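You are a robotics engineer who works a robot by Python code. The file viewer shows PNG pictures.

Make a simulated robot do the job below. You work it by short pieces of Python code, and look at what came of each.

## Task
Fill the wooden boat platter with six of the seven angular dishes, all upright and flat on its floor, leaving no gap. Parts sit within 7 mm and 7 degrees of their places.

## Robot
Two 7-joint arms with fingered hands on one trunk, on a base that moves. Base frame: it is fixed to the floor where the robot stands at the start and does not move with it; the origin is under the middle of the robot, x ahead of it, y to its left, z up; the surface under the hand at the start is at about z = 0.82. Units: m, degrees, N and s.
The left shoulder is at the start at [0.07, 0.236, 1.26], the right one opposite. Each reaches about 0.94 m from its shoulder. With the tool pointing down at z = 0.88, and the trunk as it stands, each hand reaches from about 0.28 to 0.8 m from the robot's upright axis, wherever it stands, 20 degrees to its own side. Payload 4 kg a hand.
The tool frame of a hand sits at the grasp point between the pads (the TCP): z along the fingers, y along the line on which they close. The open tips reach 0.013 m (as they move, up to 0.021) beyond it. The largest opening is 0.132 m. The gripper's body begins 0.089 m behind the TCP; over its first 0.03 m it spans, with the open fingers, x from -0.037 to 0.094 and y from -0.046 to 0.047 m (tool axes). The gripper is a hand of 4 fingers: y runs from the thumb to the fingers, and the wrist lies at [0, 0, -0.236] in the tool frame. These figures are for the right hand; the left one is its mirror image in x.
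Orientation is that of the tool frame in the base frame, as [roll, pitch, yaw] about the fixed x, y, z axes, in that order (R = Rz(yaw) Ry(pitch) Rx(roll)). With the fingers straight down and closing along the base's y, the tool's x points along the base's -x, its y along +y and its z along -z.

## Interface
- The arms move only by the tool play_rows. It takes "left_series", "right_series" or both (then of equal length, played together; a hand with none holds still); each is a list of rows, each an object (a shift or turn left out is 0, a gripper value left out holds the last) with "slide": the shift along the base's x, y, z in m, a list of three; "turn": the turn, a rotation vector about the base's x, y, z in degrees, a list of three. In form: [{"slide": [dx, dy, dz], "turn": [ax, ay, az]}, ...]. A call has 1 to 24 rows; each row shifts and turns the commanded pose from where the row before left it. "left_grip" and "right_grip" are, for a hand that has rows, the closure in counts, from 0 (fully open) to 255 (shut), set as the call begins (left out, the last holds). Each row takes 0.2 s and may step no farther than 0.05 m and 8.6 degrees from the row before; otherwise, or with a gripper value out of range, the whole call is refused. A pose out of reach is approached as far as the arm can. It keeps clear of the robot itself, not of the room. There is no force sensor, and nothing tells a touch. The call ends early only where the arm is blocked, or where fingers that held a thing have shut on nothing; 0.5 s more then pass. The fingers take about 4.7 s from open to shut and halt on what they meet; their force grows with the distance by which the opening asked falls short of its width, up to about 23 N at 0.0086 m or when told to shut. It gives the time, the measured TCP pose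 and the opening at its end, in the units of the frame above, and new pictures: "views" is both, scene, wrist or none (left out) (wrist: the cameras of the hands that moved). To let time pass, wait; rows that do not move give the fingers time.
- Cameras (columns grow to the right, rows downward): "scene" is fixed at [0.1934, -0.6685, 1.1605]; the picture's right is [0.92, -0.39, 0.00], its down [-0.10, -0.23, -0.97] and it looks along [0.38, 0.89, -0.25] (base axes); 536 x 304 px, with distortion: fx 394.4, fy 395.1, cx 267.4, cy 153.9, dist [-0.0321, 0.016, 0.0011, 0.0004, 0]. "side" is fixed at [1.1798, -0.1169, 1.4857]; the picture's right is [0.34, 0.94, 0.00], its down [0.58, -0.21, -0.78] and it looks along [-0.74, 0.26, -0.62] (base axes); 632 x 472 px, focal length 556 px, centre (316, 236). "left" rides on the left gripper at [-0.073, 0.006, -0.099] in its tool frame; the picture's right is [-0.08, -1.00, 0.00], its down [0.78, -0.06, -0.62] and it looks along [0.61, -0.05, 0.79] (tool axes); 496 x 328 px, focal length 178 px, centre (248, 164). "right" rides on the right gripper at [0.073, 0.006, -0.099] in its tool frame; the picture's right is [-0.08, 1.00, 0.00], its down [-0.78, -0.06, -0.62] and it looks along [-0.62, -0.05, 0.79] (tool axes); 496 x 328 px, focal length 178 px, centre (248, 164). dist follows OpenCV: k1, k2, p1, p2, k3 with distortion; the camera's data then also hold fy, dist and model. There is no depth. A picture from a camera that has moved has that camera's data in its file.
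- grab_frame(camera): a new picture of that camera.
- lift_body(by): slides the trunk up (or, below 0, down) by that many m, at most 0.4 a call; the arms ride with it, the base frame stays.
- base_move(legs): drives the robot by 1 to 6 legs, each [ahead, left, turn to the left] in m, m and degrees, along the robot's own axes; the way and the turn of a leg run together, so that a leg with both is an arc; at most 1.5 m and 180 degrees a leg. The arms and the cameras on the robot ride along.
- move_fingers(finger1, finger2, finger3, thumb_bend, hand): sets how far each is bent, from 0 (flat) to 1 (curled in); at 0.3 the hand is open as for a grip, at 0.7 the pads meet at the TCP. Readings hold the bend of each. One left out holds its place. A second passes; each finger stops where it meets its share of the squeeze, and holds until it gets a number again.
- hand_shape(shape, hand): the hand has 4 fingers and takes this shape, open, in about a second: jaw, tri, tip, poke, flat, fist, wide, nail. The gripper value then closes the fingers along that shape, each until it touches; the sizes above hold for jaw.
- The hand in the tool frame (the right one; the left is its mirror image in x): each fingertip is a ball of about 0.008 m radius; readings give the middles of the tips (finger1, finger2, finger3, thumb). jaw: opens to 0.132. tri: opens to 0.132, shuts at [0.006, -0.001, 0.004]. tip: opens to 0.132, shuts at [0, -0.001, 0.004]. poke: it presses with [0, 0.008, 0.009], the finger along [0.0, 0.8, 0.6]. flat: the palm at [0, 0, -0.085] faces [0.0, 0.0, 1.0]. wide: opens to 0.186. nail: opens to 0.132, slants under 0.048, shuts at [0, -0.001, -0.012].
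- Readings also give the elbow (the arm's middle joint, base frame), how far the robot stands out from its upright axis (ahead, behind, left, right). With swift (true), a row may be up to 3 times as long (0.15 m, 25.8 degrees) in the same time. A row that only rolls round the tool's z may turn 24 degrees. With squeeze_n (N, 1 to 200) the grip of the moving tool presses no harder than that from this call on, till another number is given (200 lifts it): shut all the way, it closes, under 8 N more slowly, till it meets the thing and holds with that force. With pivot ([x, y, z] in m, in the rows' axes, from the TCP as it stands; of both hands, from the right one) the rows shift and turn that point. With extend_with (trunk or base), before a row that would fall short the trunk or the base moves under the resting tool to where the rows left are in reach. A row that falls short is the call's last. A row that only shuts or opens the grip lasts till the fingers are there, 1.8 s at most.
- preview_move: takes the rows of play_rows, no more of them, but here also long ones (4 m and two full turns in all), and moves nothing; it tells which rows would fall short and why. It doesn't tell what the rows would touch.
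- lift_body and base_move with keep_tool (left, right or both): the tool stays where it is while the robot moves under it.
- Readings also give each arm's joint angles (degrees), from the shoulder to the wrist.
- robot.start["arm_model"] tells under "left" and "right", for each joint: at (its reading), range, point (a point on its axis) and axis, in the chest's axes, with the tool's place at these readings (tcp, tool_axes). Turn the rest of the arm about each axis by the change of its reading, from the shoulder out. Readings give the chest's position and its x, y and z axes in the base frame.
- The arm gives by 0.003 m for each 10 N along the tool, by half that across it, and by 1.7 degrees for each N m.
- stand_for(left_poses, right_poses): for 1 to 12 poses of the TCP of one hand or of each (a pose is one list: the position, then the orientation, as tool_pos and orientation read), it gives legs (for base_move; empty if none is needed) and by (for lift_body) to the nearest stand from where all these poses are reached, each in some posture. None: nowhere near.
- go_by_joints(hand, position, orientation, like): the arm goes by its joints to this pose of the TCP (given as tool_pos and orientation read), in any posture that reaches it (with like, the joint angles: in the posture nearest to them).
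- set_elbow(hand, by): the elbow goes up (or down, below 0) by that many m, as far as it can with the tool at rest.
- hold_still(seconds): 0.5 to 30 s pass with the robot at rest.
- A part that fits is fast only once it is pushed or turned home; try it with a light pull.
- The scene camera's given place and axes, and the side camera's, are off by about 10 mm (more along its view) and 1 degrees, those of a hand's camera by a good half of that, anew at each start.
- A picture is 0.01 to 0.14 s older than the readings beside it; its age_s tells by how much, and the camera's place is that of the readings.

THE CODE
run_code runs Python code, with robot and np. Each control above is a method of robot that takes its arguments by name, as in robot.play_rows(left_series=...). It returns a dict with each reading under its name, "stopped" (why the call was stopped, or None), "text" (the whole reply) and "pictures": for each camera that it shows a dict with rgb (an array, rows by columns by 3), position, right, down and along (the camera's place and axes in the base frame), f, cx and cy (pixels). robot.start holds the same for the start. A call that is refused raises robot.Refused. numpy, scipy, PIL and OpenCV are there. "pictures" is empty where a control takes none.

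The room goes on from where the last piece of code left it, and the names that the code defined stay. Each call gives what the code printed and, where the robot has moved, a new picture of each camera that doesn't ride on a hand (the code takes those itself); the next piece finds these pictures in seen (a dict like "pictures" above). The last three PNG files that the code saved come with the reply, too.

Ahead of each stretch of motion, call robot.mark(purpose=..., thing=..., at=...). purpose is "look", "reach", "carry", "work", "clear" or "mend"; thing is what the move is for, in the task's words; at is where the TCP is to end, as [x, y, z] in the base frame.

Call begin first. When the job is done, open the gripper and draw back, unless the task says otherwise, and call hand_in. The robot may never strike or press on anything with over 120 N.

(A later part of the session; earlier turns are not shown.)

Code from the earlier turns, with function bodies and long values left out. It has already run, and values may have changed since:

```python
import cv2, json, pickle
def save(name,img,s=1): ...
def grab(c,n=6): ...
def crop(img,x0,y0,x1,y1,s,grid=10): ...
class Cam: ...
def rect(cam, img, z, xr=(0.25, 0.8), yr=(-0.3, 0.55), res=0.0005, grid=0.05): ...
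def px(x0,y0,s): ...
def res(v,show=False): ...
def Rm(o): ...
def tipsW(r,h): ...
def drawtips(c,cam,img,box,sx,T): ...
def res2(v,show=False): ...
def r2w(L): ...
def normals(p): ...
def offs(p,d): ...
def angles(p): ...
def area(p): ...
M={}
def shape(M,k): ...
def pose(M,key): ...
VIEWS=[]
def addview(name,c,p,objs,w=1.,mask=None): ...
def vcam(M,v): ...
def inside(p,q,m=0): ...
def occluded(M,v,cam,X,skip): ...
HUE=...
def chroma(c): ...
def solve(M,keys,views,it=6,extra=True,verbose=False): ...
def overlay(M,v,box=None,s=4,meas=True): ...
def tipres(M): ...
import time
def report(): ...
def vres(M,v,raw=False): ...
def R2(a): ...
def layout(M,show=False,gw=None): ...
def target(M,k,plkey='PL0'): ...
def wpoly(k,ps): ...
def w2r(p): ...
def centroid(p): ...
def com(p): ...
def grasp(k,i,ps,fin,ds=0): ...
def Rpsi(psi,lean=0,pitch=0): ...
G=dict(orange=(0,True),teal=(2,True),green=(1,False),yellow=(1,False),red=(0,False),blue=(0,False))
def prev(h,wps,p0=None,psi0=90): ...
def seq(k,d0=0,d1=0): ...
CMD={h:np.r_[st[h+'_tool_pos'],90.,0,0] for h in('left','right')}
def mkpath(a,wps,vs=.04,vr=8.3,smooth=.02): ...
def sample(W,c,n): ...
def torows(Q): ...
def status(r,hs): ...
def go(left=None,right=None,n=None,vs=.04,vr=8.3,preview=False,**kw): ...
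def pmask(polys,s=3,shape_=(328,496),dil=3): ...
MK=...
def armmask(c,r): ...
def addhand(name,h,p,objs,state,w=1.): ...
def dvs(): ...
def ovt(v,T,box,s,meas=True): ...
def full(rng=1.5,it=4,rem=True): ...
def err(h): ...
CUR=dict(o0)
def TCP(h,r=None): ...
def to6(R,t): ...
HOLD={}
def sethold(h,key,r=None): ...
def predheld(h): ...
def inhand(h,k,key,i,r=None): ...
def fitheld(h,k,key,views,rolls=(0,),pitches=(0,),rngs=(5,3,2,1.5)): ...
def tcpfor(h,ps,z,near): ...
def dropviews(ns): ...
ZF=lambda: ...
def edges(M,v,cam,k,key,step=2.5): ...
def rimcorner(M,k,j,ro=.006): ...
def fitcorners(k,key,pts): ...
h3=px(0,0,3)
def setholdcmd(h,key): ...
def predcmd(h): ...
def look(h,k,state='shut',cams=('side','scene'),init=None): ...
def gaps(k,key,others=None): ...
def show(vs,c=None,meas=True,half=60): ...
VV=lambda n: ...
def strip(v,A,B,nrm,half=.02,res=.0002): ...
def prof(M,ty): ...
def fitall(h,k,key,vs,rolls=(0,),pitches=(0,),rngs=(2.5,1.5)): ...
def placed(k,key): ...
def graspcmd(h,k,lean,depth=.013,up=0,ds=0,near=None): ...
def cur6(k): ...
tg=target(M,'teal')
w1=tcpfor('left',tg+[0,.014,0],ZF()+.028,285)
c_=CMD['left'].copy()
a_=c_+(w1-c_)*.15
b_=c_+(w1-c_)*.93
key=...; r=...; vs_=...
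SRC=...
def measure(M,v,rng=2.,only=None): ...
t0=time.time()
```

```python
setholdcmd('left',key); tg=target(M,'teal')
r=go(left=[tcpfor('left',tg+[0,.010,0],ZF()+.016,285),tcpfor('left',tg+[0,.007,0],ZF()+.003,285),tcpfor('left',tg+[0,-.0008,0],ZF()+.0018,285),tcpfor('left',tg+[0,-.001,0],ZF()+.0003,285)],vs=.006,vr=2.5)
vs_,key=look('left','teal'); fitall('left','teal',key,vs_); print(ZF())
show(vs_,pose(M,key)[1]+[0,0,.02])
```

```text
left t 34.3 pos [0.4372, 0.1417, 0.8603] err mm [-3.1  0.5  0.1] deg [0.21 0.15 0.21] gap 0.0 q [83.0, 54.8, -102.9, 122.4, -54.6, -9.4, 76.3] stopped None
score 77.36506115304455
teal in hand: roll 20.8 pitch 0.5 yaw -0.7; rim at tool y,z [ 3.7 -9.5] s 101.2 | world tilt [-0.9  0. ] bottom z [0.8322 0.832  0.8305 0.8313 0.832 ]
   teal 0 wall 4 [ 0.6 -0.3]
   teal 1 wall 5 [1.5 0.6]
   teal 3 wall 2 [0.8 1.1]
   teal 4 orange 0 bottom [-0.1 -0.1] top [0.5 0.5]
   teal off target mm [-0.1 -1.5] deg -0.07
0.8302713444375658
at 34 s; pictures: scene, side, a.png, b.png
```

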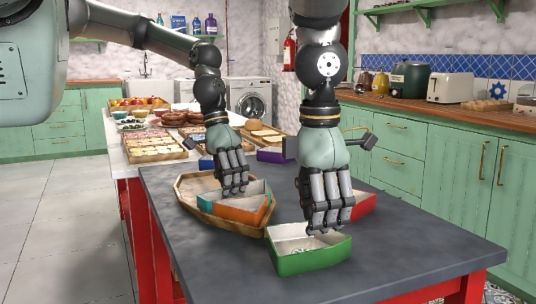

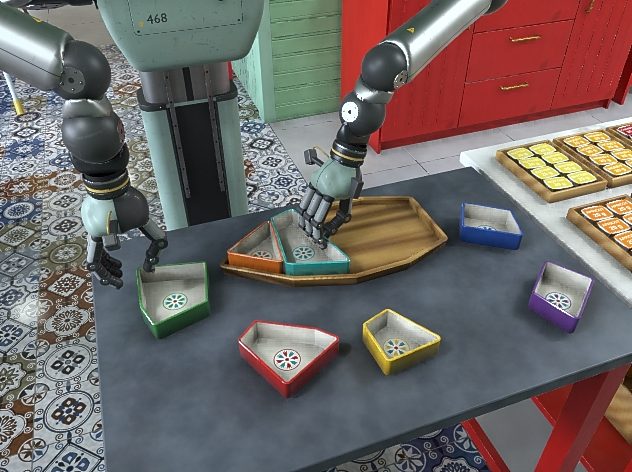

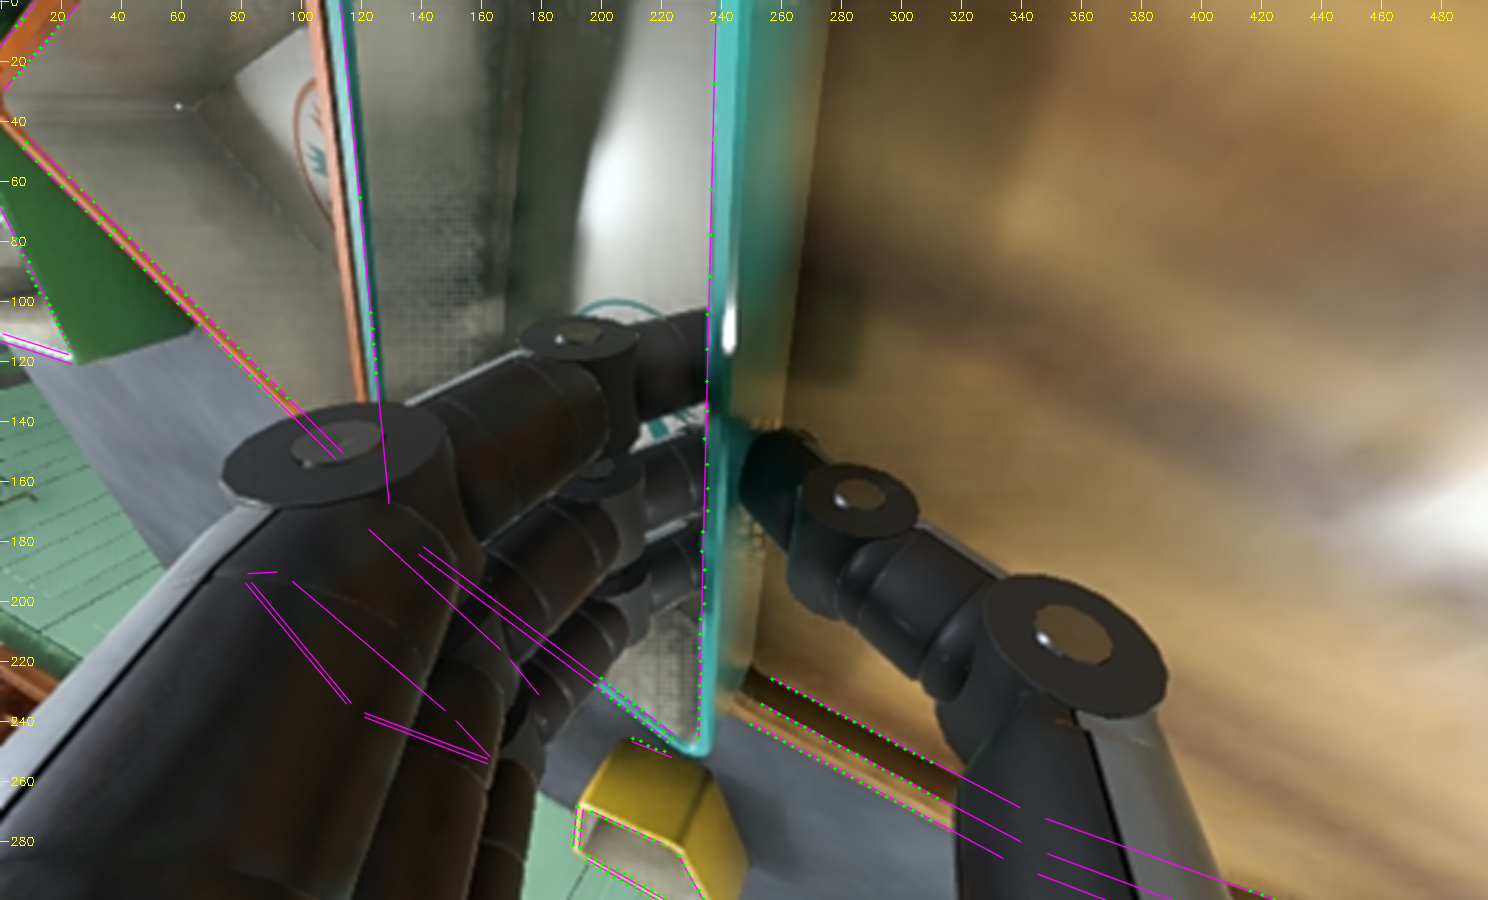

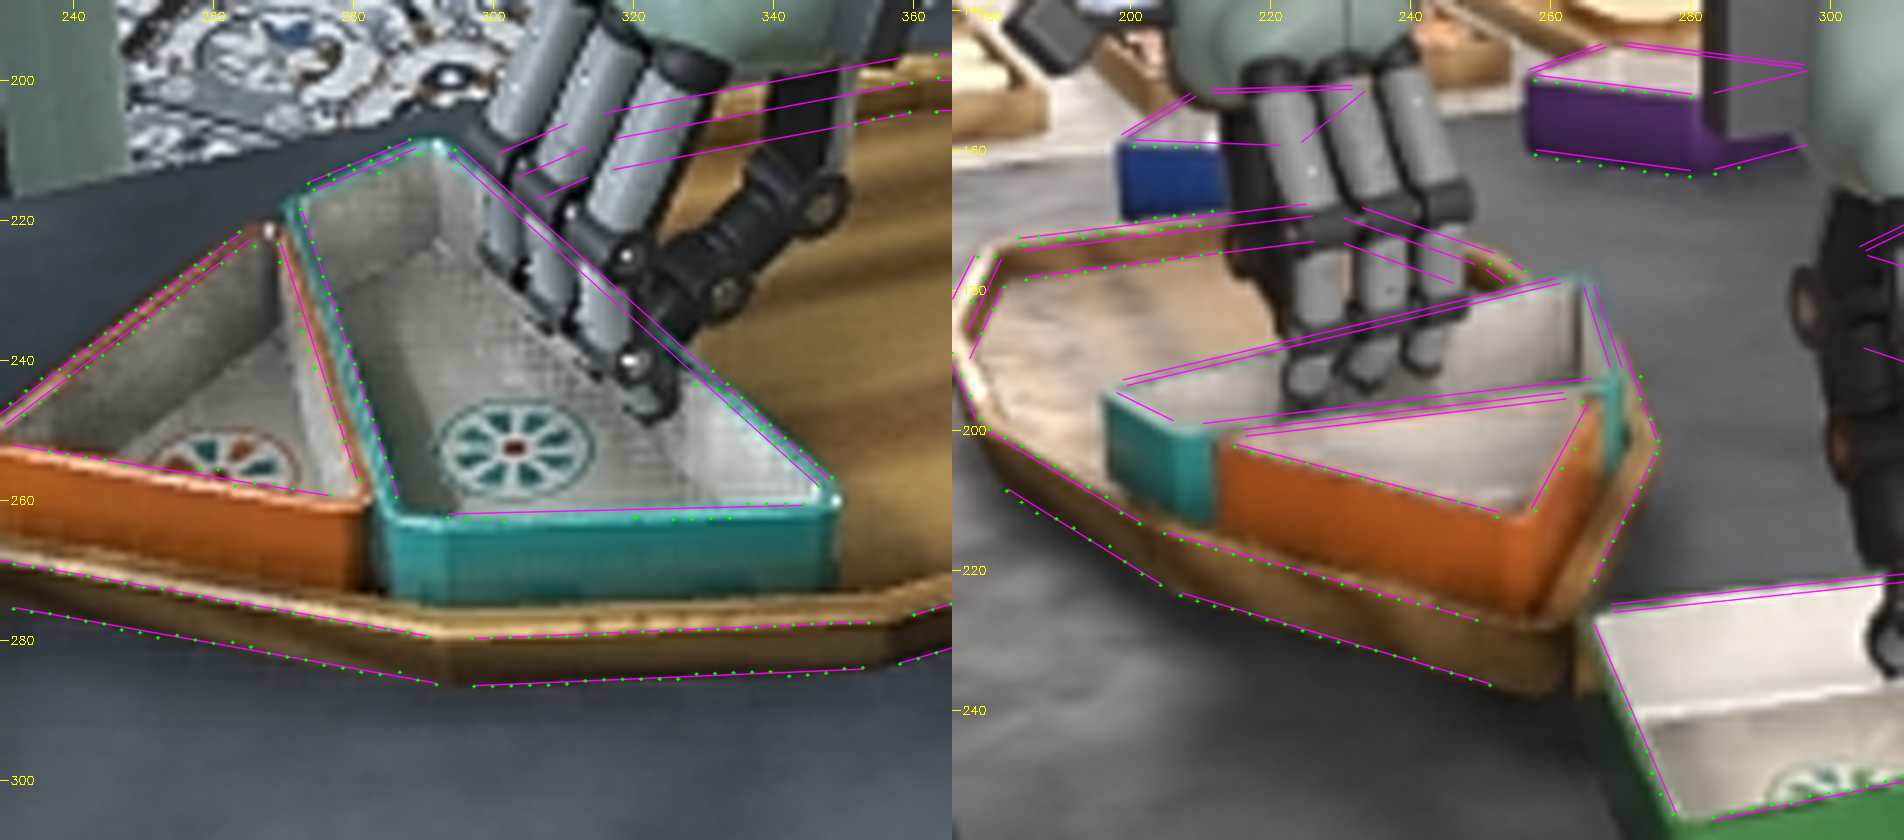

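```python
placed('teal',key)
G['yellow']=(2,False)
gy=graspcmd('left','yellow',1,near=367); print(gy,grasp('yellow',2,M['pose_yellow0'],False))
c_=CMD['left'].copy(); u_=c_+[0,.003,.05,0,0,0]
b=grasp('yellow',2,target(M,'yellow'),False)
r=go(left=[u_,gy+[0,0,.06,0,0,0],gy,gy+[0,0,.07,0,0,0],[*b[0],.92,b[1]],[*b[0],.86,b[1]]],preview=True)
if 'every row' in r['text']:
    robot.mark(purpose='clear',thing='teal dish',at=u_[:3].tolist())
    r=go(left=[c_],n=1,left_grip=210)
    r=go(left=[u_],vs=.02)
    robot.mark(purpose='reach',thing='yellow dish',at=gy[:3].tolist())
    r=go(left=[(u_+gy)/2+[0,0,.045,0,0,0],gy+[.002,0,.05,0,0,0],gy+[.002,0,.035,0,0,0]],left_grip=198,vs=.035)
    vs_,_=look('left',None,'open')
    for rng in(4,2):
        for v in vs_: measure(M,v,rng if v['c']=='left' else 2)
        solve(M,['pose_tealp','dv_'+vs_[0]['name']],vs_,3,False)
    full(it=3); LAY=layout(M); gaps('teal','tealp'); gaps('orange','orangep'); inhand('left','yellow','yellow0',2)
    show(vs_,pose(M,'tealp')[1]+[0,0,.02])
```

```text
[7.33715208e-01 1.78761873e-01 8.50037005e-01 3.66714056e+02
 1.00000000e+00 0.00000000e+00] (array([0.73166856, 0.17852094]), np.float64(6.714056036889232), np.float64(0.04211615616749246), np.float64(0.09817341096955903), np.float64(0.03783844996979251))
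left hand would fall short: row 8, 9 (row 8: joint 3 at its end (1 is at the shoulder); short by 0.045 m and 2.0 degrees; another posture of the arm reaches the last pose; with extend_with the robot looks for a place from which the rows are in reach)
left fingertips at the last pose, as now bent (base frame): [[0.445, 0.226, 0.855], [0.441, 0.203, 0.856], [0.438, 0.181, 0.856], [0.457, 0.201, 0.858]]
at 34 s; pictures: scene, side
```

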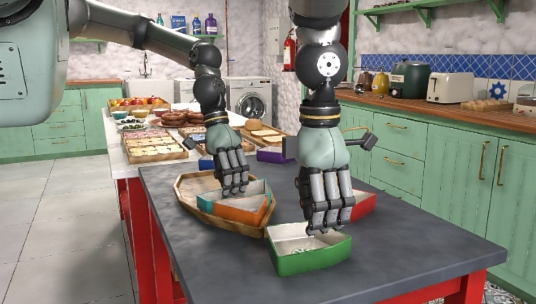

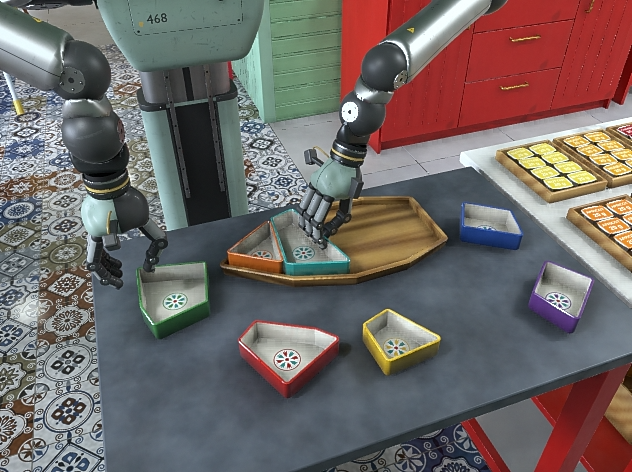

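```python
def pv(h,wps):
    W=np.array([CMD[h]]+[np.r_[w,np.zeros(6-len(w))] for w in wps],float); Q=[W[0]]; lab=[]
    for j,(a,b) in enumerate(zip(W[:-1],W[1:])):
        n=int(abs(b[3]-a[3])//70)+1
        for s_ in range(1,n+1): Q.append(a+(b-a)*s_/n); lab.append(j)
    r=robot.preview_move(**{h+'_series':torows(np.array(Q))}); print(lab,r['text'].split('\n')[0]); return 'every row' in r['text']
for i,near,near2 in((2,367,170),(1,273,76),(0,200,363)):
    G['yellow']=(i,False); gy=graspcmd('left','yellow',3,near=near); b=grasp('yellow',i,target(M,'yellow'),False); p2=b[1]+360*round((near2-b[1])/360)
    print(i,gy.round(3),b)
    pv('left',[u_,gy+[0,0,.06,0,0,0],gy,gy+[0,0,.07,0,0,0],[*b[0],.92,p2,3],[*b[0],.86,p2,3]])
v=VV('right7'); cam=vcam(M,v); Rt,pt=TCP('right',v['r']); C=Rt.T@(cam.C-pt)
for nm,uv,x in(('f dip',(937,376),.032),('f pip',(1097,484),.033),('t dip',(558,514),.010),('t pip',(390,640),.011)):
    d=Rt.T@cam.ray(h3(*uv)); print(nm,((C+d*(x-C[0])/d[0])*1000).round(1))
print(v['r']['right_fingertips'],v['r']['right_finger_gap']); print(wpoly('red',M['pose_red0']),wpoly('yellow',M['pose_yellow0']))
```

```text
2 [7.34000e-01 1.79000e-01 8.50000e-01 3.66714e+02 3.00000e+00 0.00000e+00] (array([0.44937897, 0.20149092]), np.float64(169.58633763433815), np.float64(0.04211615616749252), np.float64(0.09817341096955909), np.float64(0.03783844996979234))
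[0, 1, 1, 2, 3, 4, 4, 4, 5] left hand would fall short: row 3, 4, 5, 6 (row 3: joint 3 at its end (1 is at the shoulder); short by 0.014 m and 4.0 degrees; another posture of the arm reaches the last pose; with extend_with the robot looks for a place from which the rows are in reach)
1 [6.99000e-01 1.33000e-01 8.50000e-01 2.74542e+02 3.00000e+00 0.00000e+00] (array([0.49320289, 0.23283798]), np.float64(77.41454644590841), np.float64(0.040272936549034376), np.float64(0.07968023369622394), np.float64(0.0406519844287361))
[0, 1, 2, 3, 4, 4, 4, 5] every row is in reach
0 [6.49000e-01 1.58000e-01 8.50000e-01 1.98811e+02 3.00000e+00 0.00000e+00] (array([0.53191063, 0.19637586]), np.float64(1.6834757460023697), np.float64(0.024329100006631896), np.float64(0.053800740397842405), np.float64(0.0490501342396524))
[0, 1, 1, 2, 3, 4, 4, 4, 5] every row is in reach
f dip [ 32.   39.  -16.1]
f pip [ 33.   48.2 -48. ]
t dip [ 10.  -31.4 -18.1]
t pip [ 11.  -49.4 -47. ]
[[0.0233, 0.0233, 0.005], [0.0003, 0.0225, 0.0045], [-0.0225, 0.0241, 0.0048], [-0.0003, -0.0243, 0.0039]] 0.0314
[[ 0.6423171   0.06363058]
 [ 0.59531471 -0.02020502]
 [ 0.62554434 -0.05548755]
 [ 0.72866526 -0.01046992]
 [ 0.67382665  0.09288083]] [[0.64167372 0.1815293 ]
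 [0.65902181 0.13060225]
 [0.73845178 0.13691249]
 [0.7269739  0.23441262]]
at 34 s; pictures: scene, side
```

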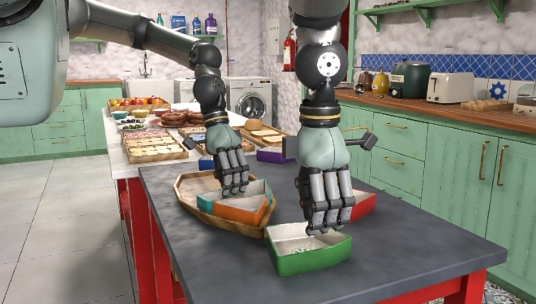

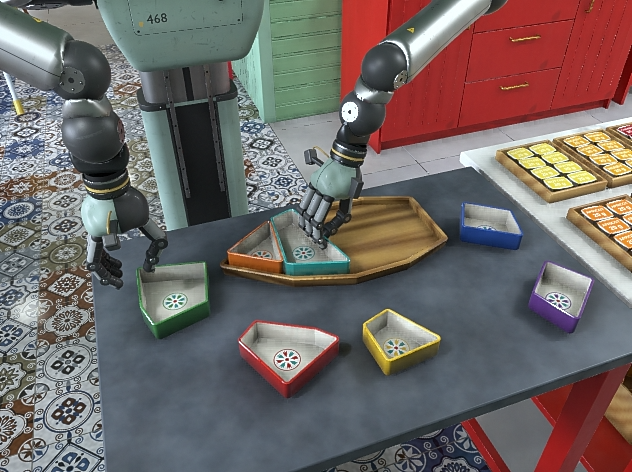

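```python
G['yellow']=(1,False); gy=graspcmd('left','yellow',2.5,depth=.0115,near=273)
robot.mark(purpose='clear',thing='teal dish',at=u_[:3].tolist())
r=go(left=[CMD['left']],n=1,left_grip=220)
r=go(left=[u_],vs=.02)
robot.mark(purpose='reach',thing='yellow dish',at=gy[:3].tolist())
r=go(left=[(u_+gy)/2+[0,0,.04,0,0,0],gy+[.002,.002,.05,0,0,0],gy+[.002,.002,.035,0,0,0]],vs=.035)
vs_,_=look('left',None,'open'); vs_[0]['mask']=MK['left','open']|MK['left','shut']
for rng in(4,2):
    for v in vs_: measure(M,v,rng if v['c']=='left' else 2)
    solve(M,['pose_tealp','dv_'+vs_[0]['name']],vs_,3,False)
full(it=3); LAY=layout(M); gaps('teal','tealp'); gaps('orange','orangep'); inhand('left','yellow','yellow0',1)
show(vs_,pose(M,'tealp')[1]+[0,0,.02])
```

```text
left t 35.7 pos [0.4369, 0.1413, 0.8605] err mm [-3.4  0.1  0.3] deg [0.11 0.13 0.21] gap 0.0199 q [82.9, 54.9, -102.9, 122.5, -54.4, -9.4, 76.2] stopped None
left t 36.9 pos [0.4374, 0.1447, 0.9117] err mm [-2.9  0.5  1.5] deg [0.14 0.03 0.21] gap 0.0189 q [89.8, 56.7, -101.1, 126.6, -59.3, -4.4, 81.6] stopped None
left t 40.0 pos [0.6986, 0.1364, 0.8882] err mm [-2.6  0.9  1.7] deg [-0.21  0.08  0.16] gap 0.0189 q [93.4, -1.3, -128.8, 34.6, -70.2, 31.6, 45.0] stopped None
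cost 1811.6160345859548
   teal 0 wall 4 [-0.5 -1.3]
   teal 1 wall 5 [ 0.3 -1.5]
   teal 3 wall 2 [3.3 2.8]
   teal 4 orange 0 bottom [1.1 0.4] top [1.1 0.4]
   teal off target mm [ 1.6 -1.1] deg -0.58
   orange 1 wall 3 [1.7 0.7]
   orange 2 wall 4 [1.3 2.5]
   orange 0 teal 4 bottom [0.4 1.1] top [0.4 1.1]
   orange off target mm [-0.4 -0. ] deg -0.11
yellow in hand: roll -2.3 pitch -0.1 yaw 0.2; rim at tool y,z [ 1.9 28.7] s 39.5 | world tilt [] bottom z [0.82 0.82 0.82 0.82]
at 40 s; pictures: scene, side, a.png, b.png
```

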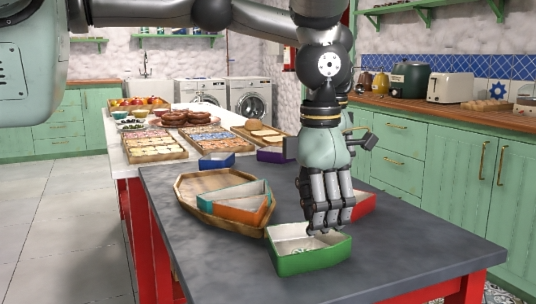

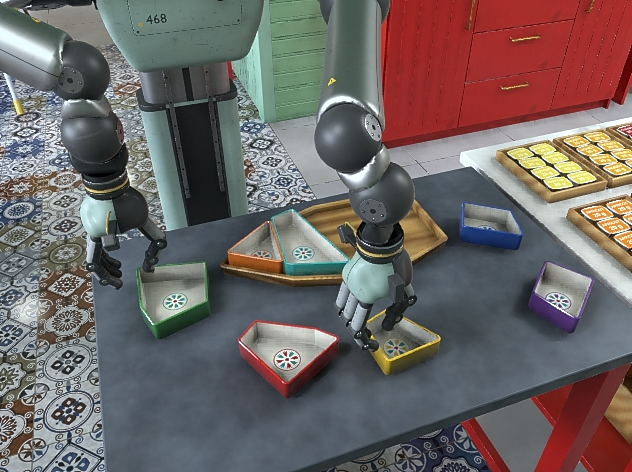

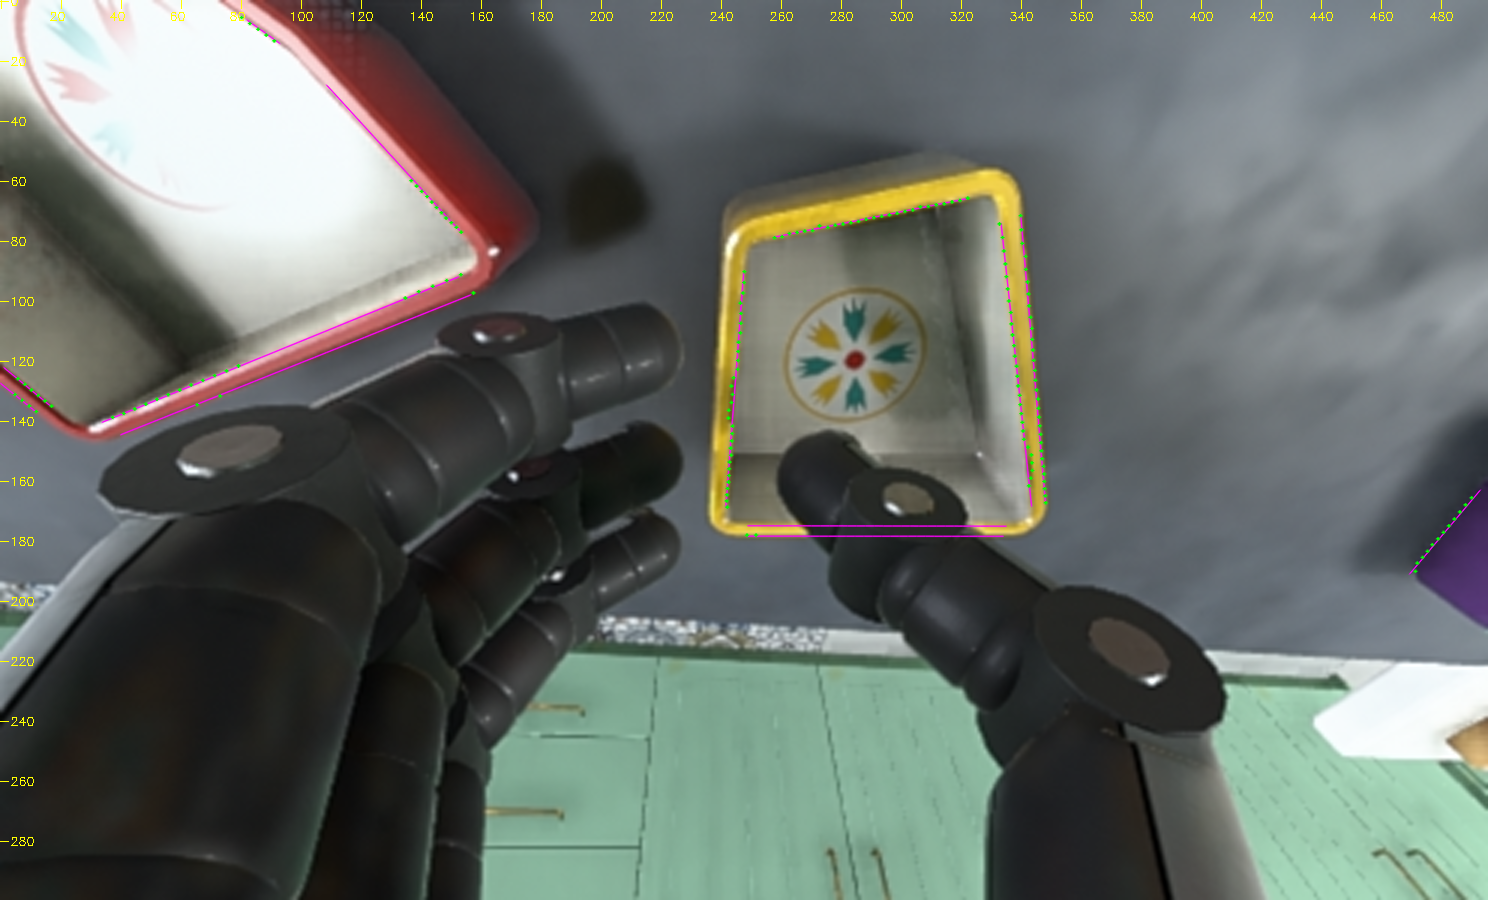

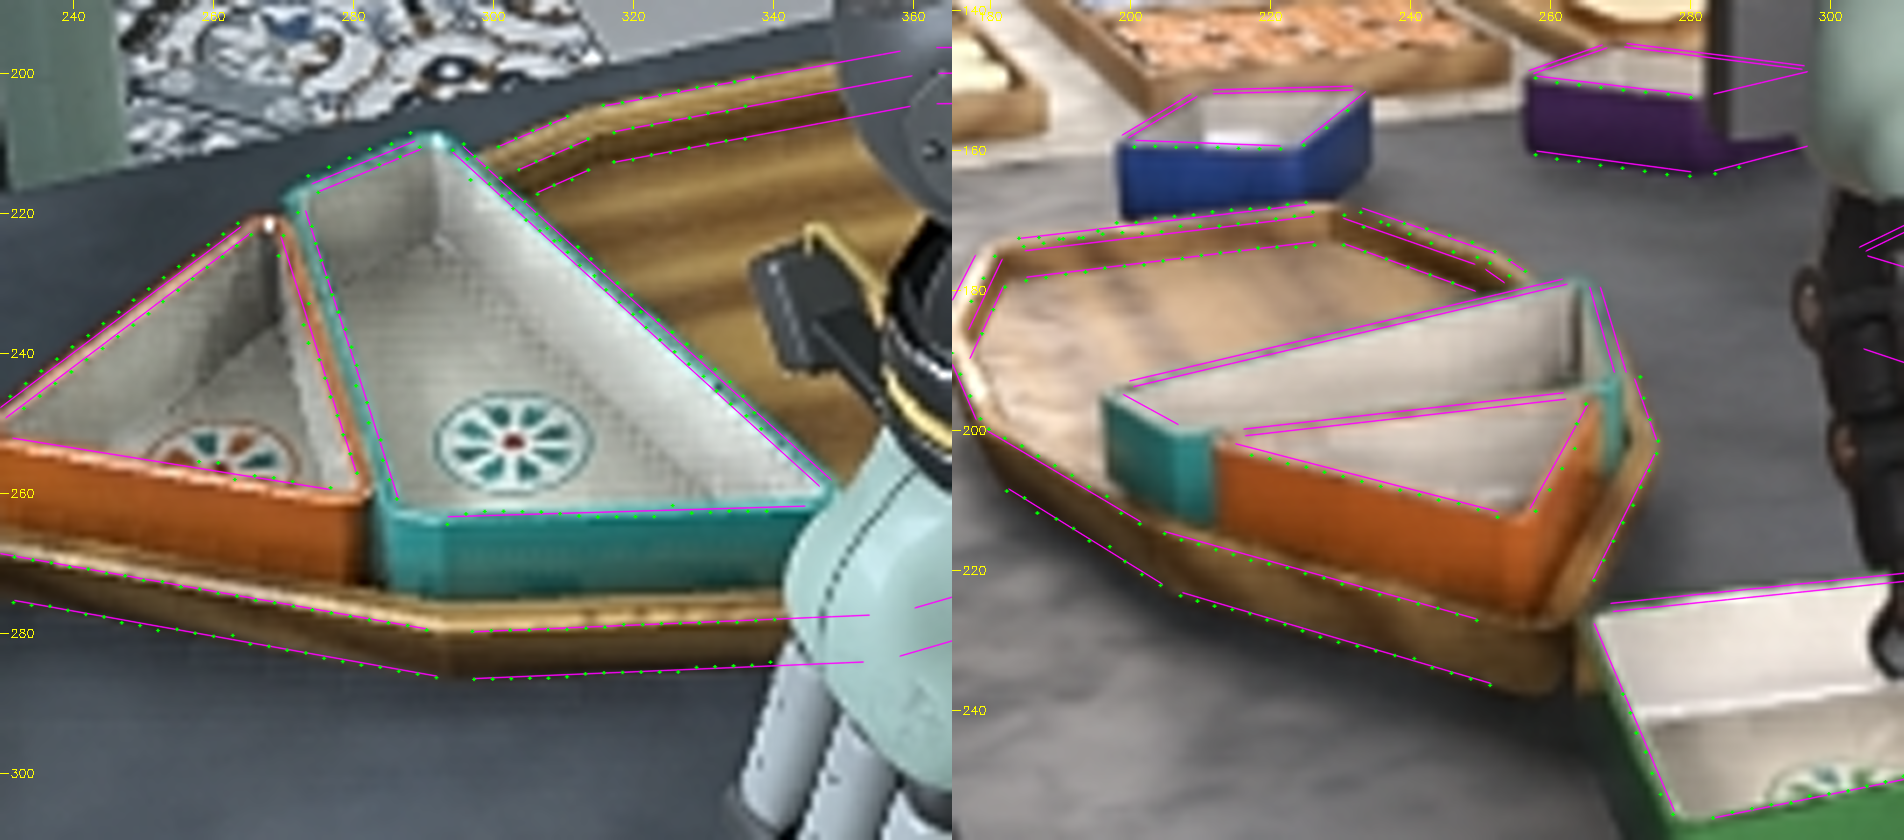

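```python
c_=CMD['left'].copy(); c_[2]-=.0365; c_[0]+=.0008; c_[1]-=.0005
r=go(left=[c_],vs=.015)
r=go(left=[c_],n=1,left_grip=255); print(r['left_fingertips'])
setholdcmd('left','yellow0'); HOLD['left'][1][1]-=.0015; tg=target(M,'yellow')
robot.mark(purpose='carry',thing='yellow dish',at=tcpfor('left',tg,ZF(),77)[:3].tolist())
r=go(left=[CMD['left']+[0,0,.065,0,0,0]],vs=.018); print(r['left_fingertips'])
vs_,key=look('left','yellow'); fitall('left','yellow',key,vs_,rolls=(-6,-3,0,3),pitches=(-2,0,2),rngs=(4,2.5,1.5))
show(vs_,pose(M,key)[1]+[0,0,.02])
```

```text
left t 41.1 pos [0.7, 0.1363, 0.8505] err mm [-2.   1.3  0.5] deg [-0.21  0.08  0.06] gap 0.0189 q [88.7, -4.1, -132.6, 28.5, -67.0, 33.9, 44.7] stopped None
left t 42.8 pos [0.7001, 0.1364, 0.8502] err mm [-1.9  1.4  0.2] deg [-0.31  0.08  0.06] gap 0.0003 q [88.7, -3.9, -132.3, 28.6, -66.9, 33.7, 44.8] stopped None
[[-0.0229, 0.0061, 0.0049], [-0.0005, 0.0071, 0.0047], [0.0225, 0.0075, 0.0047], [0.0002, -0.0097, 0.0032]]
left t 44.9 pos [0.6995, 0.1359, 0.9143] err mm [-2.5  0.9 -0.7] deg [ 0.01 -0.1   0.06] gap 0.0003 q [96.0, -1.0, -127.5, 35.5, -73.0, 31.7, 43.8] stopped None
[[-0.0229, 0.0061, 0.0049], [0.0005, 0.0065, 0.0053], [0.0232, 0.0062, 0.0055], [0.0002, -0.0097, 0.0032]]
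score 118.59948119666996
yellow in hand: roll -3.1 pitch -0.6 yaw 0.4; rim at tool y,z [ -2.6 -11. ] s 40.2 | world tilt [-0.5 -0.7] bottom z [0.8849 0.8856 0.8865 0.8854]
   yellow 0 wall 6 [-106.5 -121.4]
   yellow 3 teal 2 bottom [-44.8 -44.8] top [-44.2 -44.2]
   yellow off target mm [202.5 -22.5] deg -163.19
at 45 s; pictures: scene, side, a.png, b.png
```

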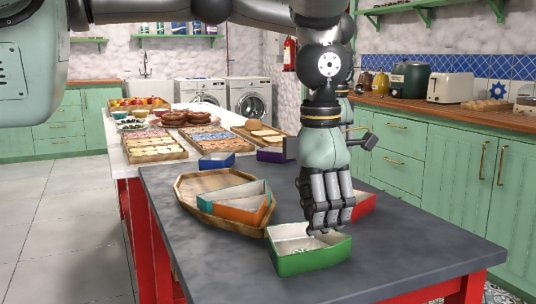

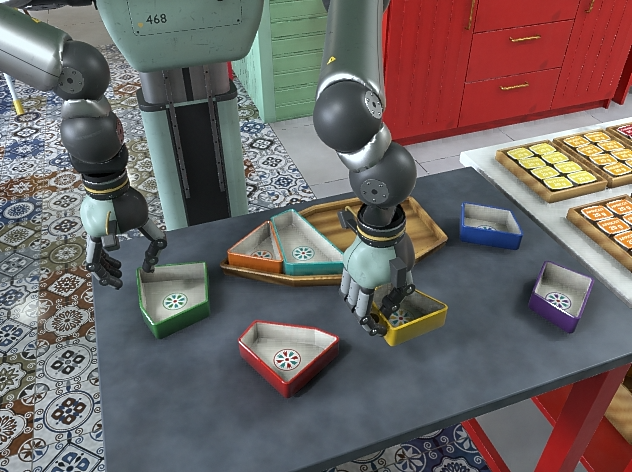

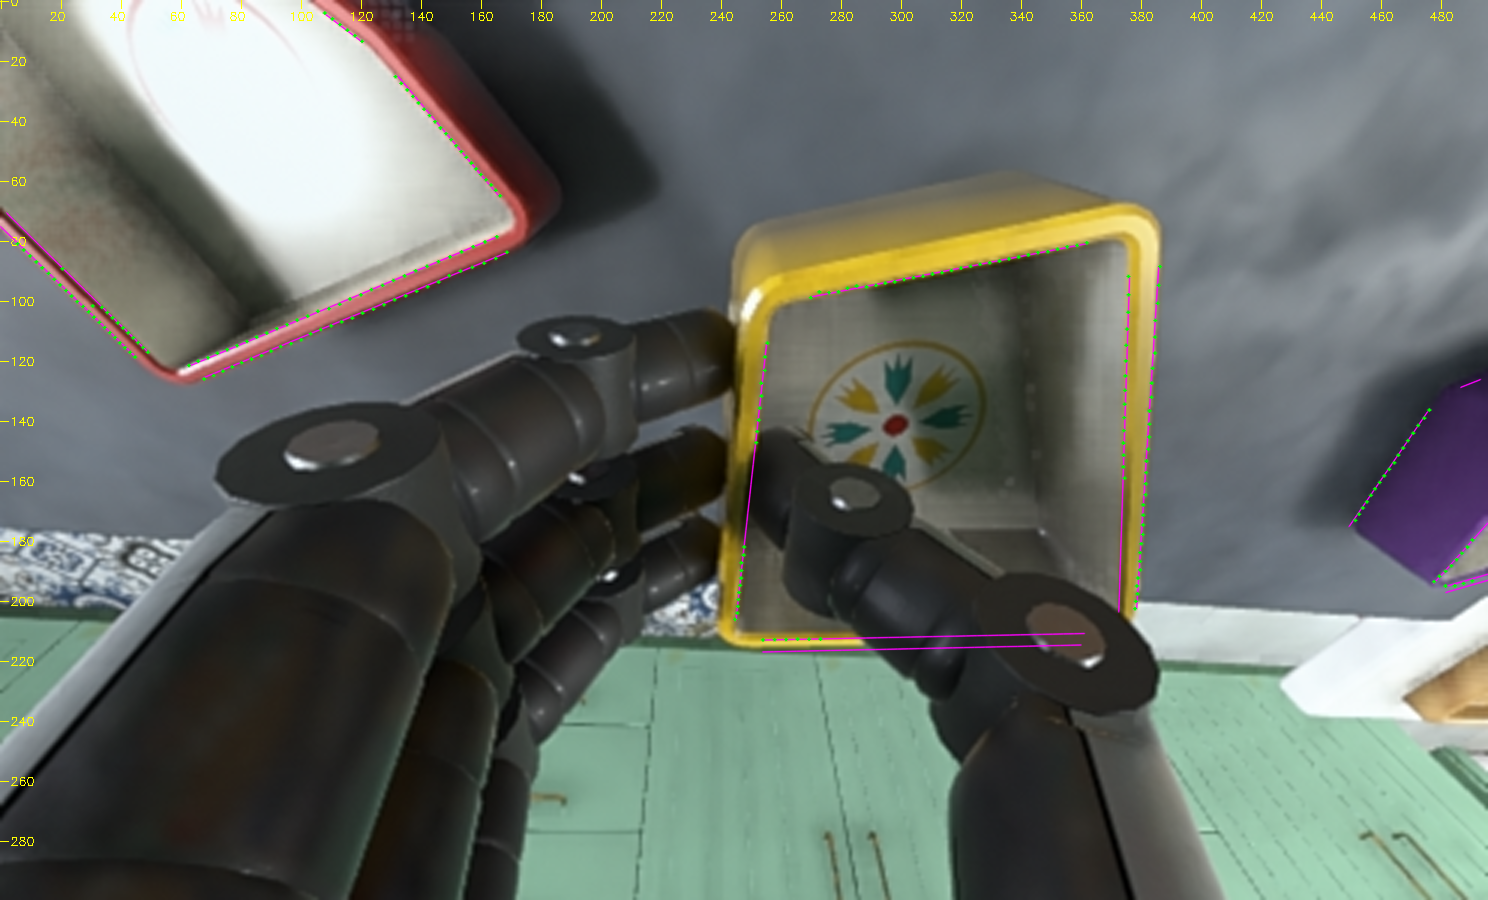

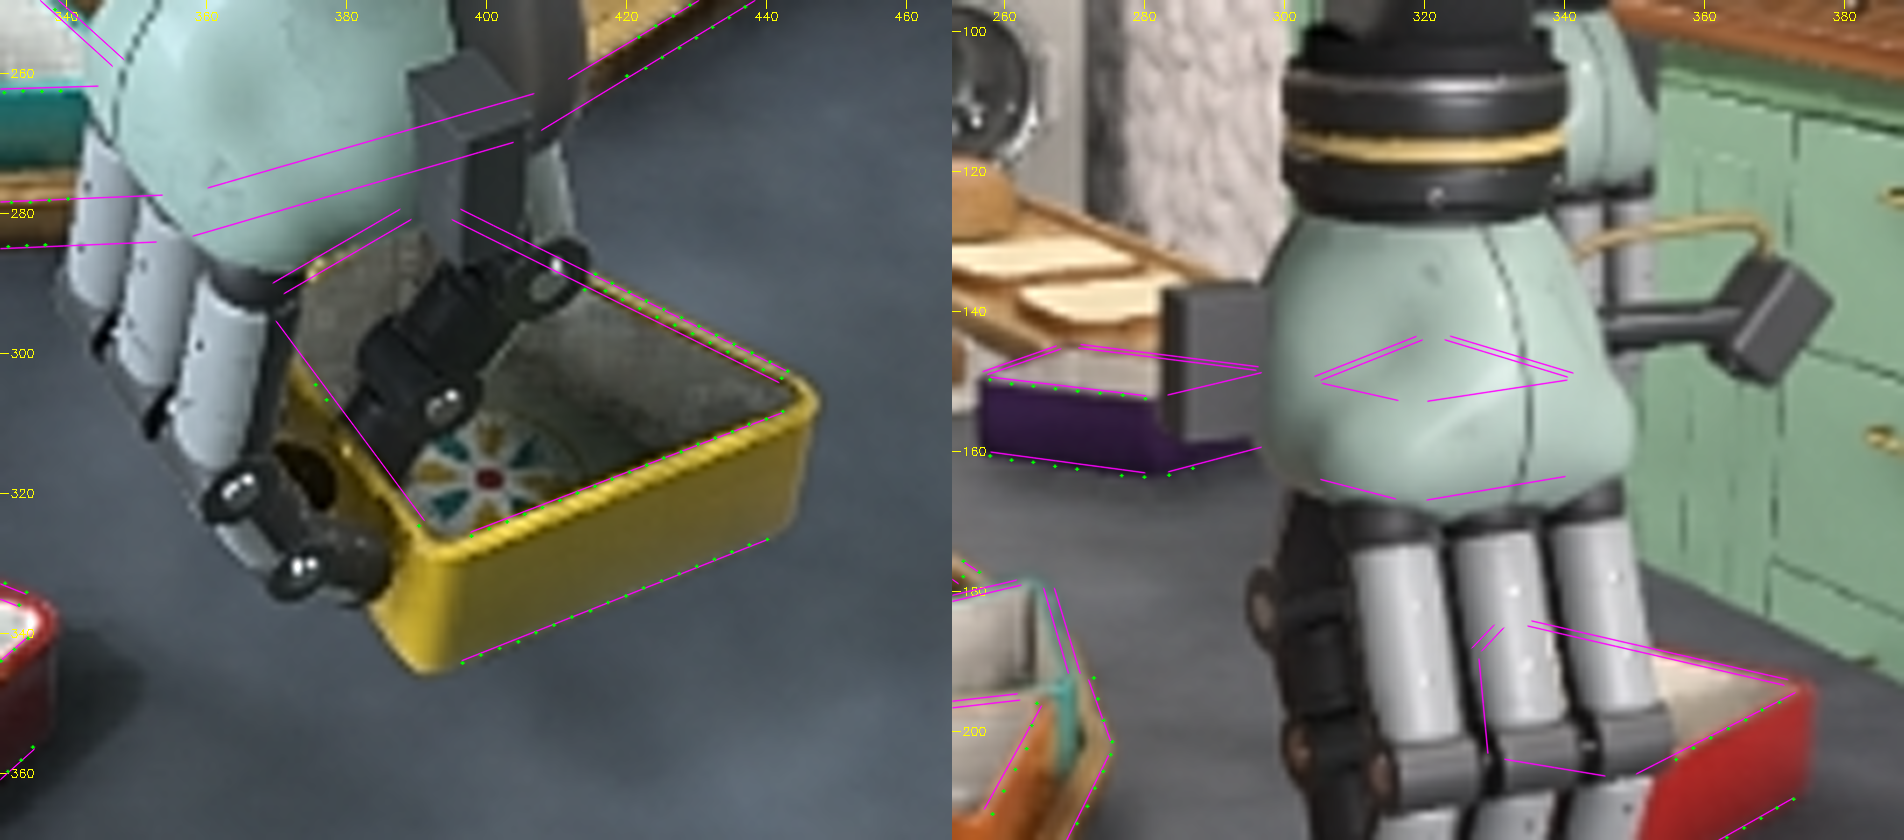

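```python
setholdcmd('left',key); tg=target(M,'yellow')
w1=tcpfor('left',tg+[-.006,.012,0],ZF()+.028,77); print(w1)
c_=CMD['left'].copy(); a_=c_+(w1-c_)*.15; a_[2]=.925; b_=c_+(w1-c_)*.92; b_[2]=.92; b_[:2]=w1[:2]+[.008,.004]
if pv('left',[a_,b_,w1]):
    r=go(left=[a_,b_,w1],vr=8.5,vs=.03); print(r['left_fingertips'])
    vs_,key=look('left','yellow'); fitall('left','yellow',key,vs_,rolls=(-2,0),pitches=(-2,0,2),rngs=(4,2.5,1.5))
    full(it=3); LAY=layout(M); inhand('left','yellow',key,1); gaps('yellow',key); gaps('teal','tealp'); print(ZF())
    show(vs_,pose(M,key)[1]+[0,0,.02])
```

```text
[ 0.48567615  0.24841849  0.88705643 77.73674196  3.09744267 -0.65723126]
[0, 1, 1, 1, 2] every row is in reach
left t 50.8 pos [0.4813, 0.25, 0.8851] err mm [-4.4  1.6 -2. ] deg [-0.02  0.37  0.16] gap 0.0003 q [108.0, 46.1, -126.3, 111.5, -61.4, 4.9, -129.7] stopped None
[[-0.0229, 0.0061, 0.0049], [0.0005, 0.0065, 0.0053], [0.0232, 0.0062, 0.0055], [0.0002, -0.0097, 0.0032]]
score 112.47682376491733
yellow in hand: roll -1.9 pitch 0.3 yaw 0.1; rim at tool y,z [ -2.7 -10.6] s 41.6 | world tilt [-1.4 -0.3] bottom z [0.8581 0.8568 0.856  0.8582]
   yellow 0 wall 6 [11.7 11.4]
   yellow 3 teal 2 bottom [18.9 20.2] top [19.9 21.2]
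   yellow off target mm [-10.6  13.8] deg 0.37
cost 1993.3005951960902
yellow in hand: roll -2.0 pitch 0.3 yaw 0.2; rim at tool y,z [ -2.7 -10.5] s 41.4 | world tilt [-1.3 -0.3] bottom z [0.8581 0.8568 0.856  0.8582]
   yellow 0 wall 6 [11.5 11.5]
   yellow 3 teal 2 bottom [18.5 19.4] top [19.4 20.3]
   yellow off target mm [-10.6  13.6] deg 0.36
   teal 0 wall 4 [ 0.2 -0.7]
   teal 1 wall 5 [ 0.8 -0.5]
   teal 3 wall 2 [2.2 2. ]
   teal 4 orange 0 bottom [0.6 0.7] top [0.6 0.7]
   teal off target mm [ 0.8 -0.9] deg -0.36
0.8300422913306053
at 51 s; pictures: scene, side, a.png, b.png
```

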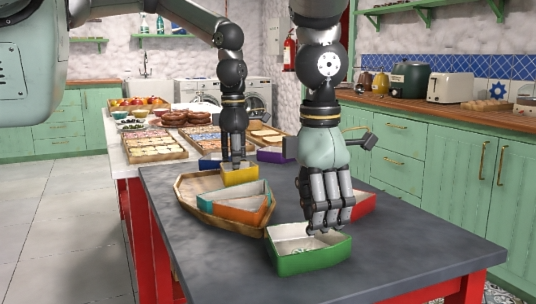

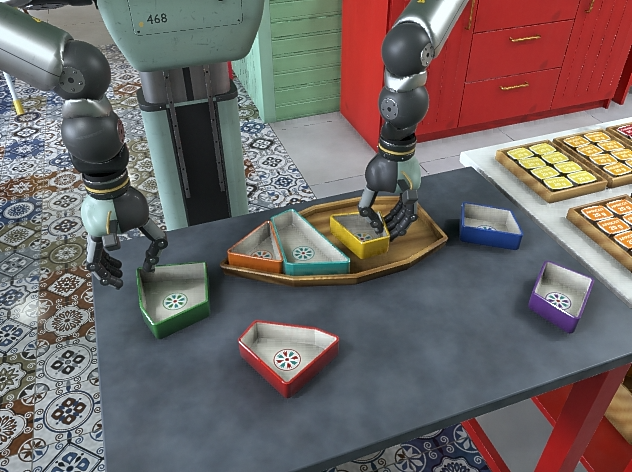

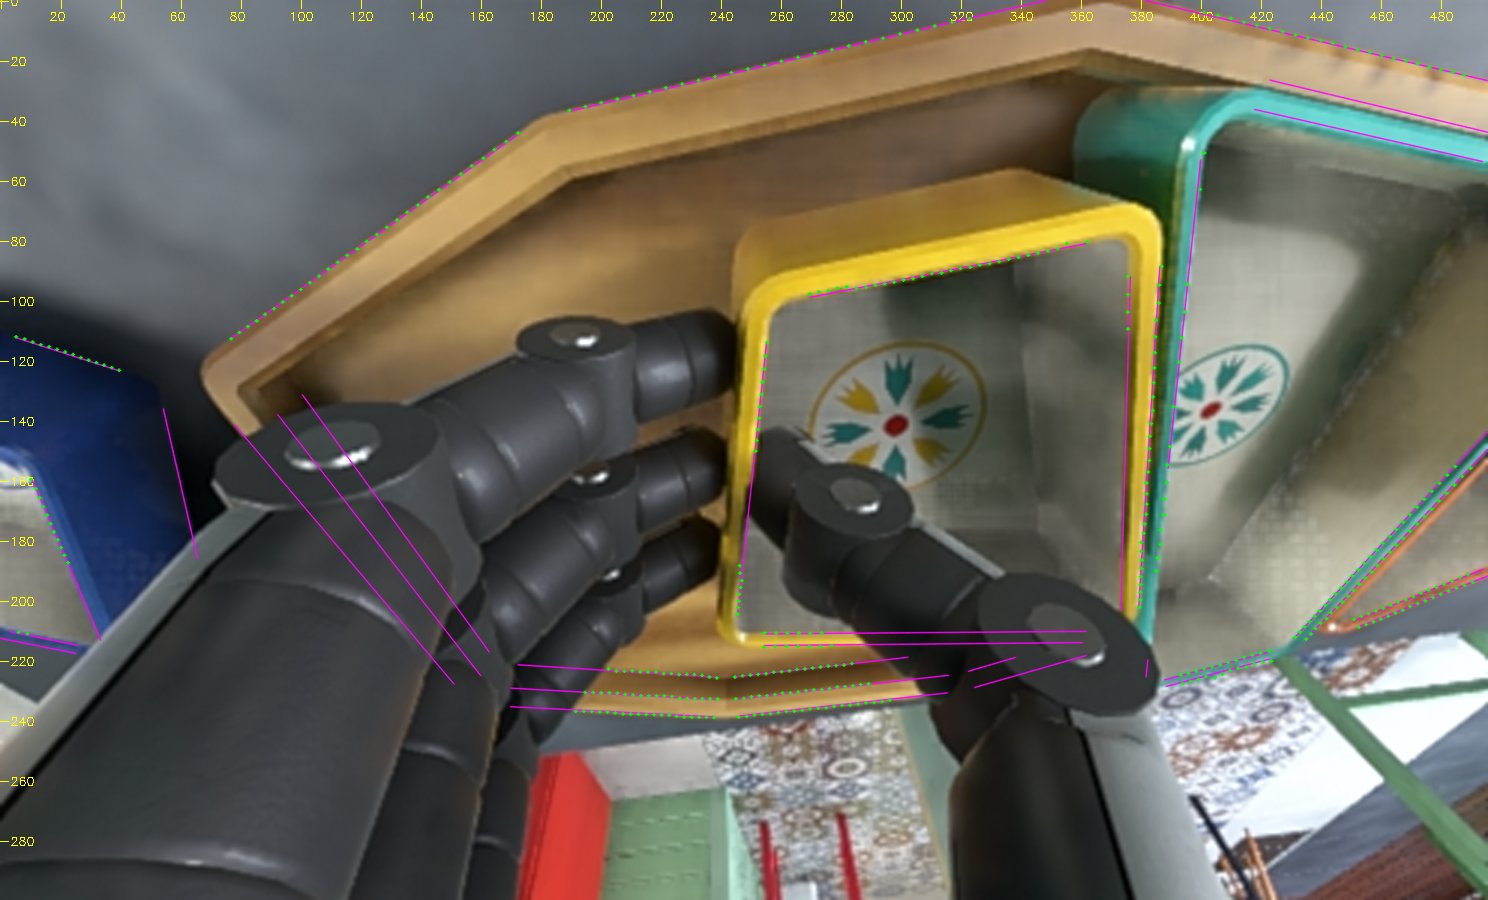

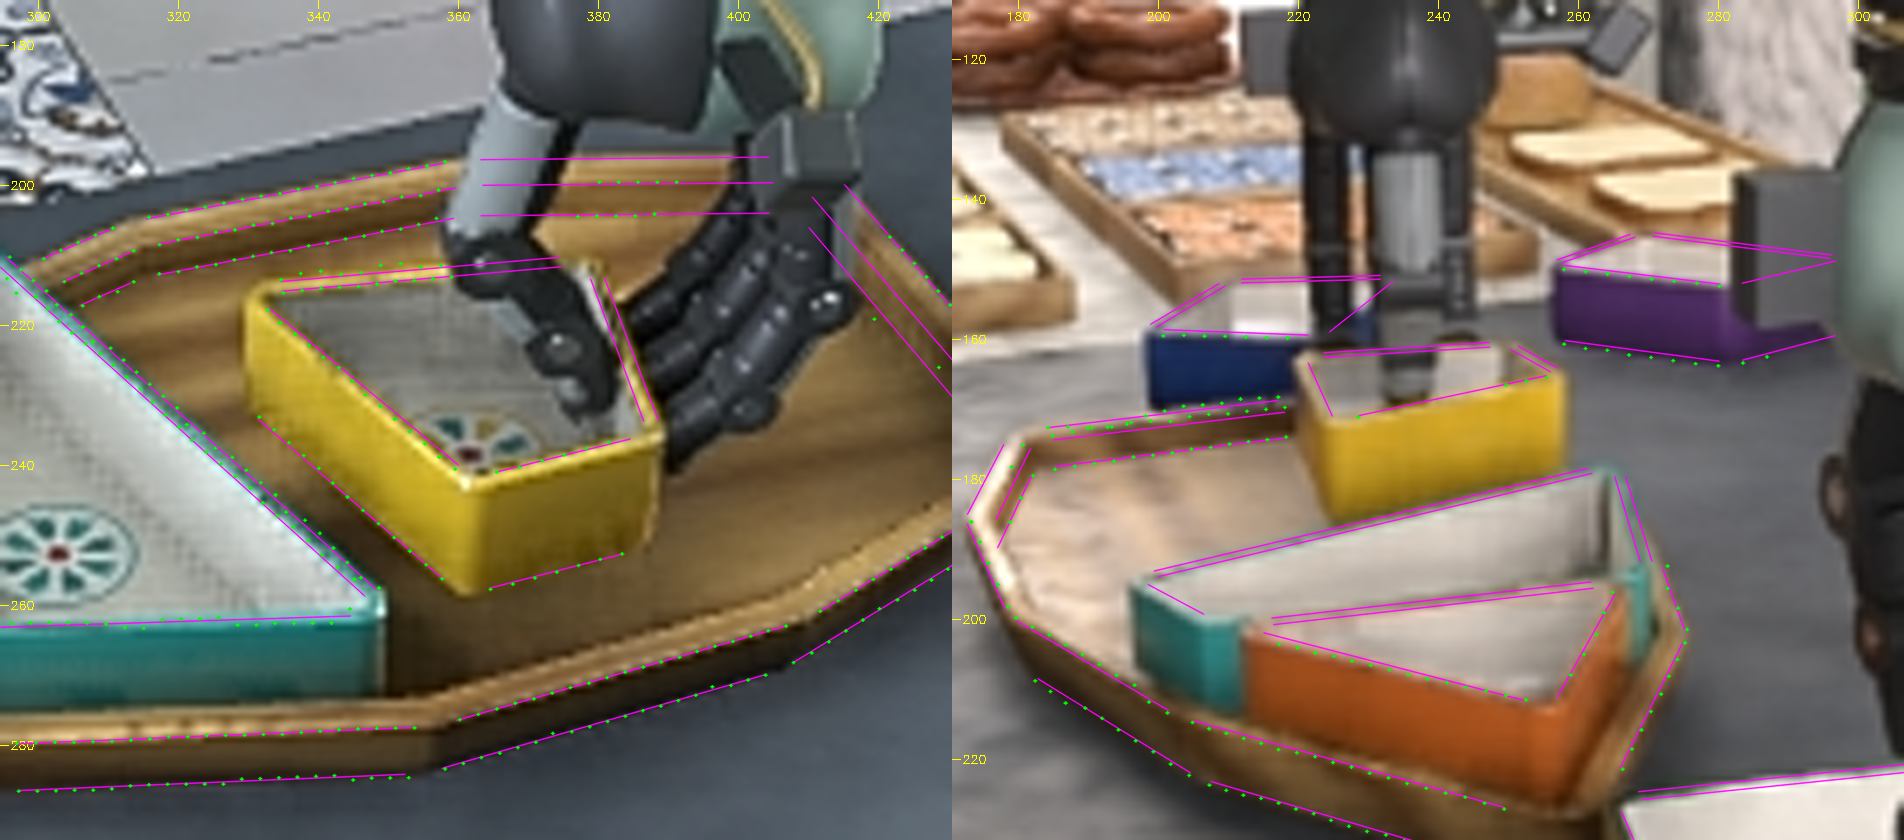

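```python
measure(M,vs_[0],4.5,only=['teal']); vs_[0]['w']=3; solve(M,['shape_teal','pose_tealp'],VIEWS,5,False); vs_[0]['w']=1
full(it=3); LAY=layout(M); gaps('teal','tealp'); gaps('yellow',key)
setholdcmd('left',key); tg=target(M,'yellow')+[.0008,-.0014,0]
r=go(left=[tcpfor('left',tg+[-.007,.009,0],ZF()+.015,77),tcpfor('left',tg+[-.005,.006,0],ZF()+.003,77),tcpfor('left',tg,ZF()+.0018,77),tcpfor('left',tg,ZF()+.0,77)],vs=.006,vr=2.5)
vs_,key=look('left','yellow'); fitall('left','yellow',key,vs_); print(ZF())
show(vs_,pose(M,key)[1]+[0,0,.02])
```

```text
cost 2021.8710205847487
   teal 0 wall 4 [ 1.  -0.1]
   teal 1 wall 5 [1.5 0.9]
   teal 3 wall 2 [1.6 0.9]
   teal 4 orange 0 bottom [0.5 0.6] top [0.5 0.6]
   teal off target mm [-0.1 -1. ] deg -0.23
   yellow 0 wall 6 [11.4 11.4]
   yellow 3 teal 2 bottom [18.5 19.3] top [19.4 20.3]
   yellow off target mm [-10.3  13.9] deg 0.43
left t 52.8 pos [0.4946, 0.2337, 0.8618] err mm [-2.7  1.4  1.2] deg [-0.01  0.15  0.2 ] gap 0.0003 q [104.0, 40.9, -126.0, 107.1, -60.0, 3.7, -129.0] stopped None
score 83.97278286361481
yellow in hand: roll -1.6 pitch -0.1 yaw 0.3; rim at tool y,z [-3.5 -7.3] s 40.4 | world tilt [-0.2  0.3] bottom z [0.8299 0.8297 0.8301 0.8305]
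   yellow 0 wall 6 [1.1 0.6]
   yellow 3 teal 2 bottom [0.2 0. ] top [0.3 0.1]
   yellow off target mm [ 0.9 -2.6] deg -0.14
0.8300071545953099
at 53 s; pictures: scene, side, a.png, b.png
```

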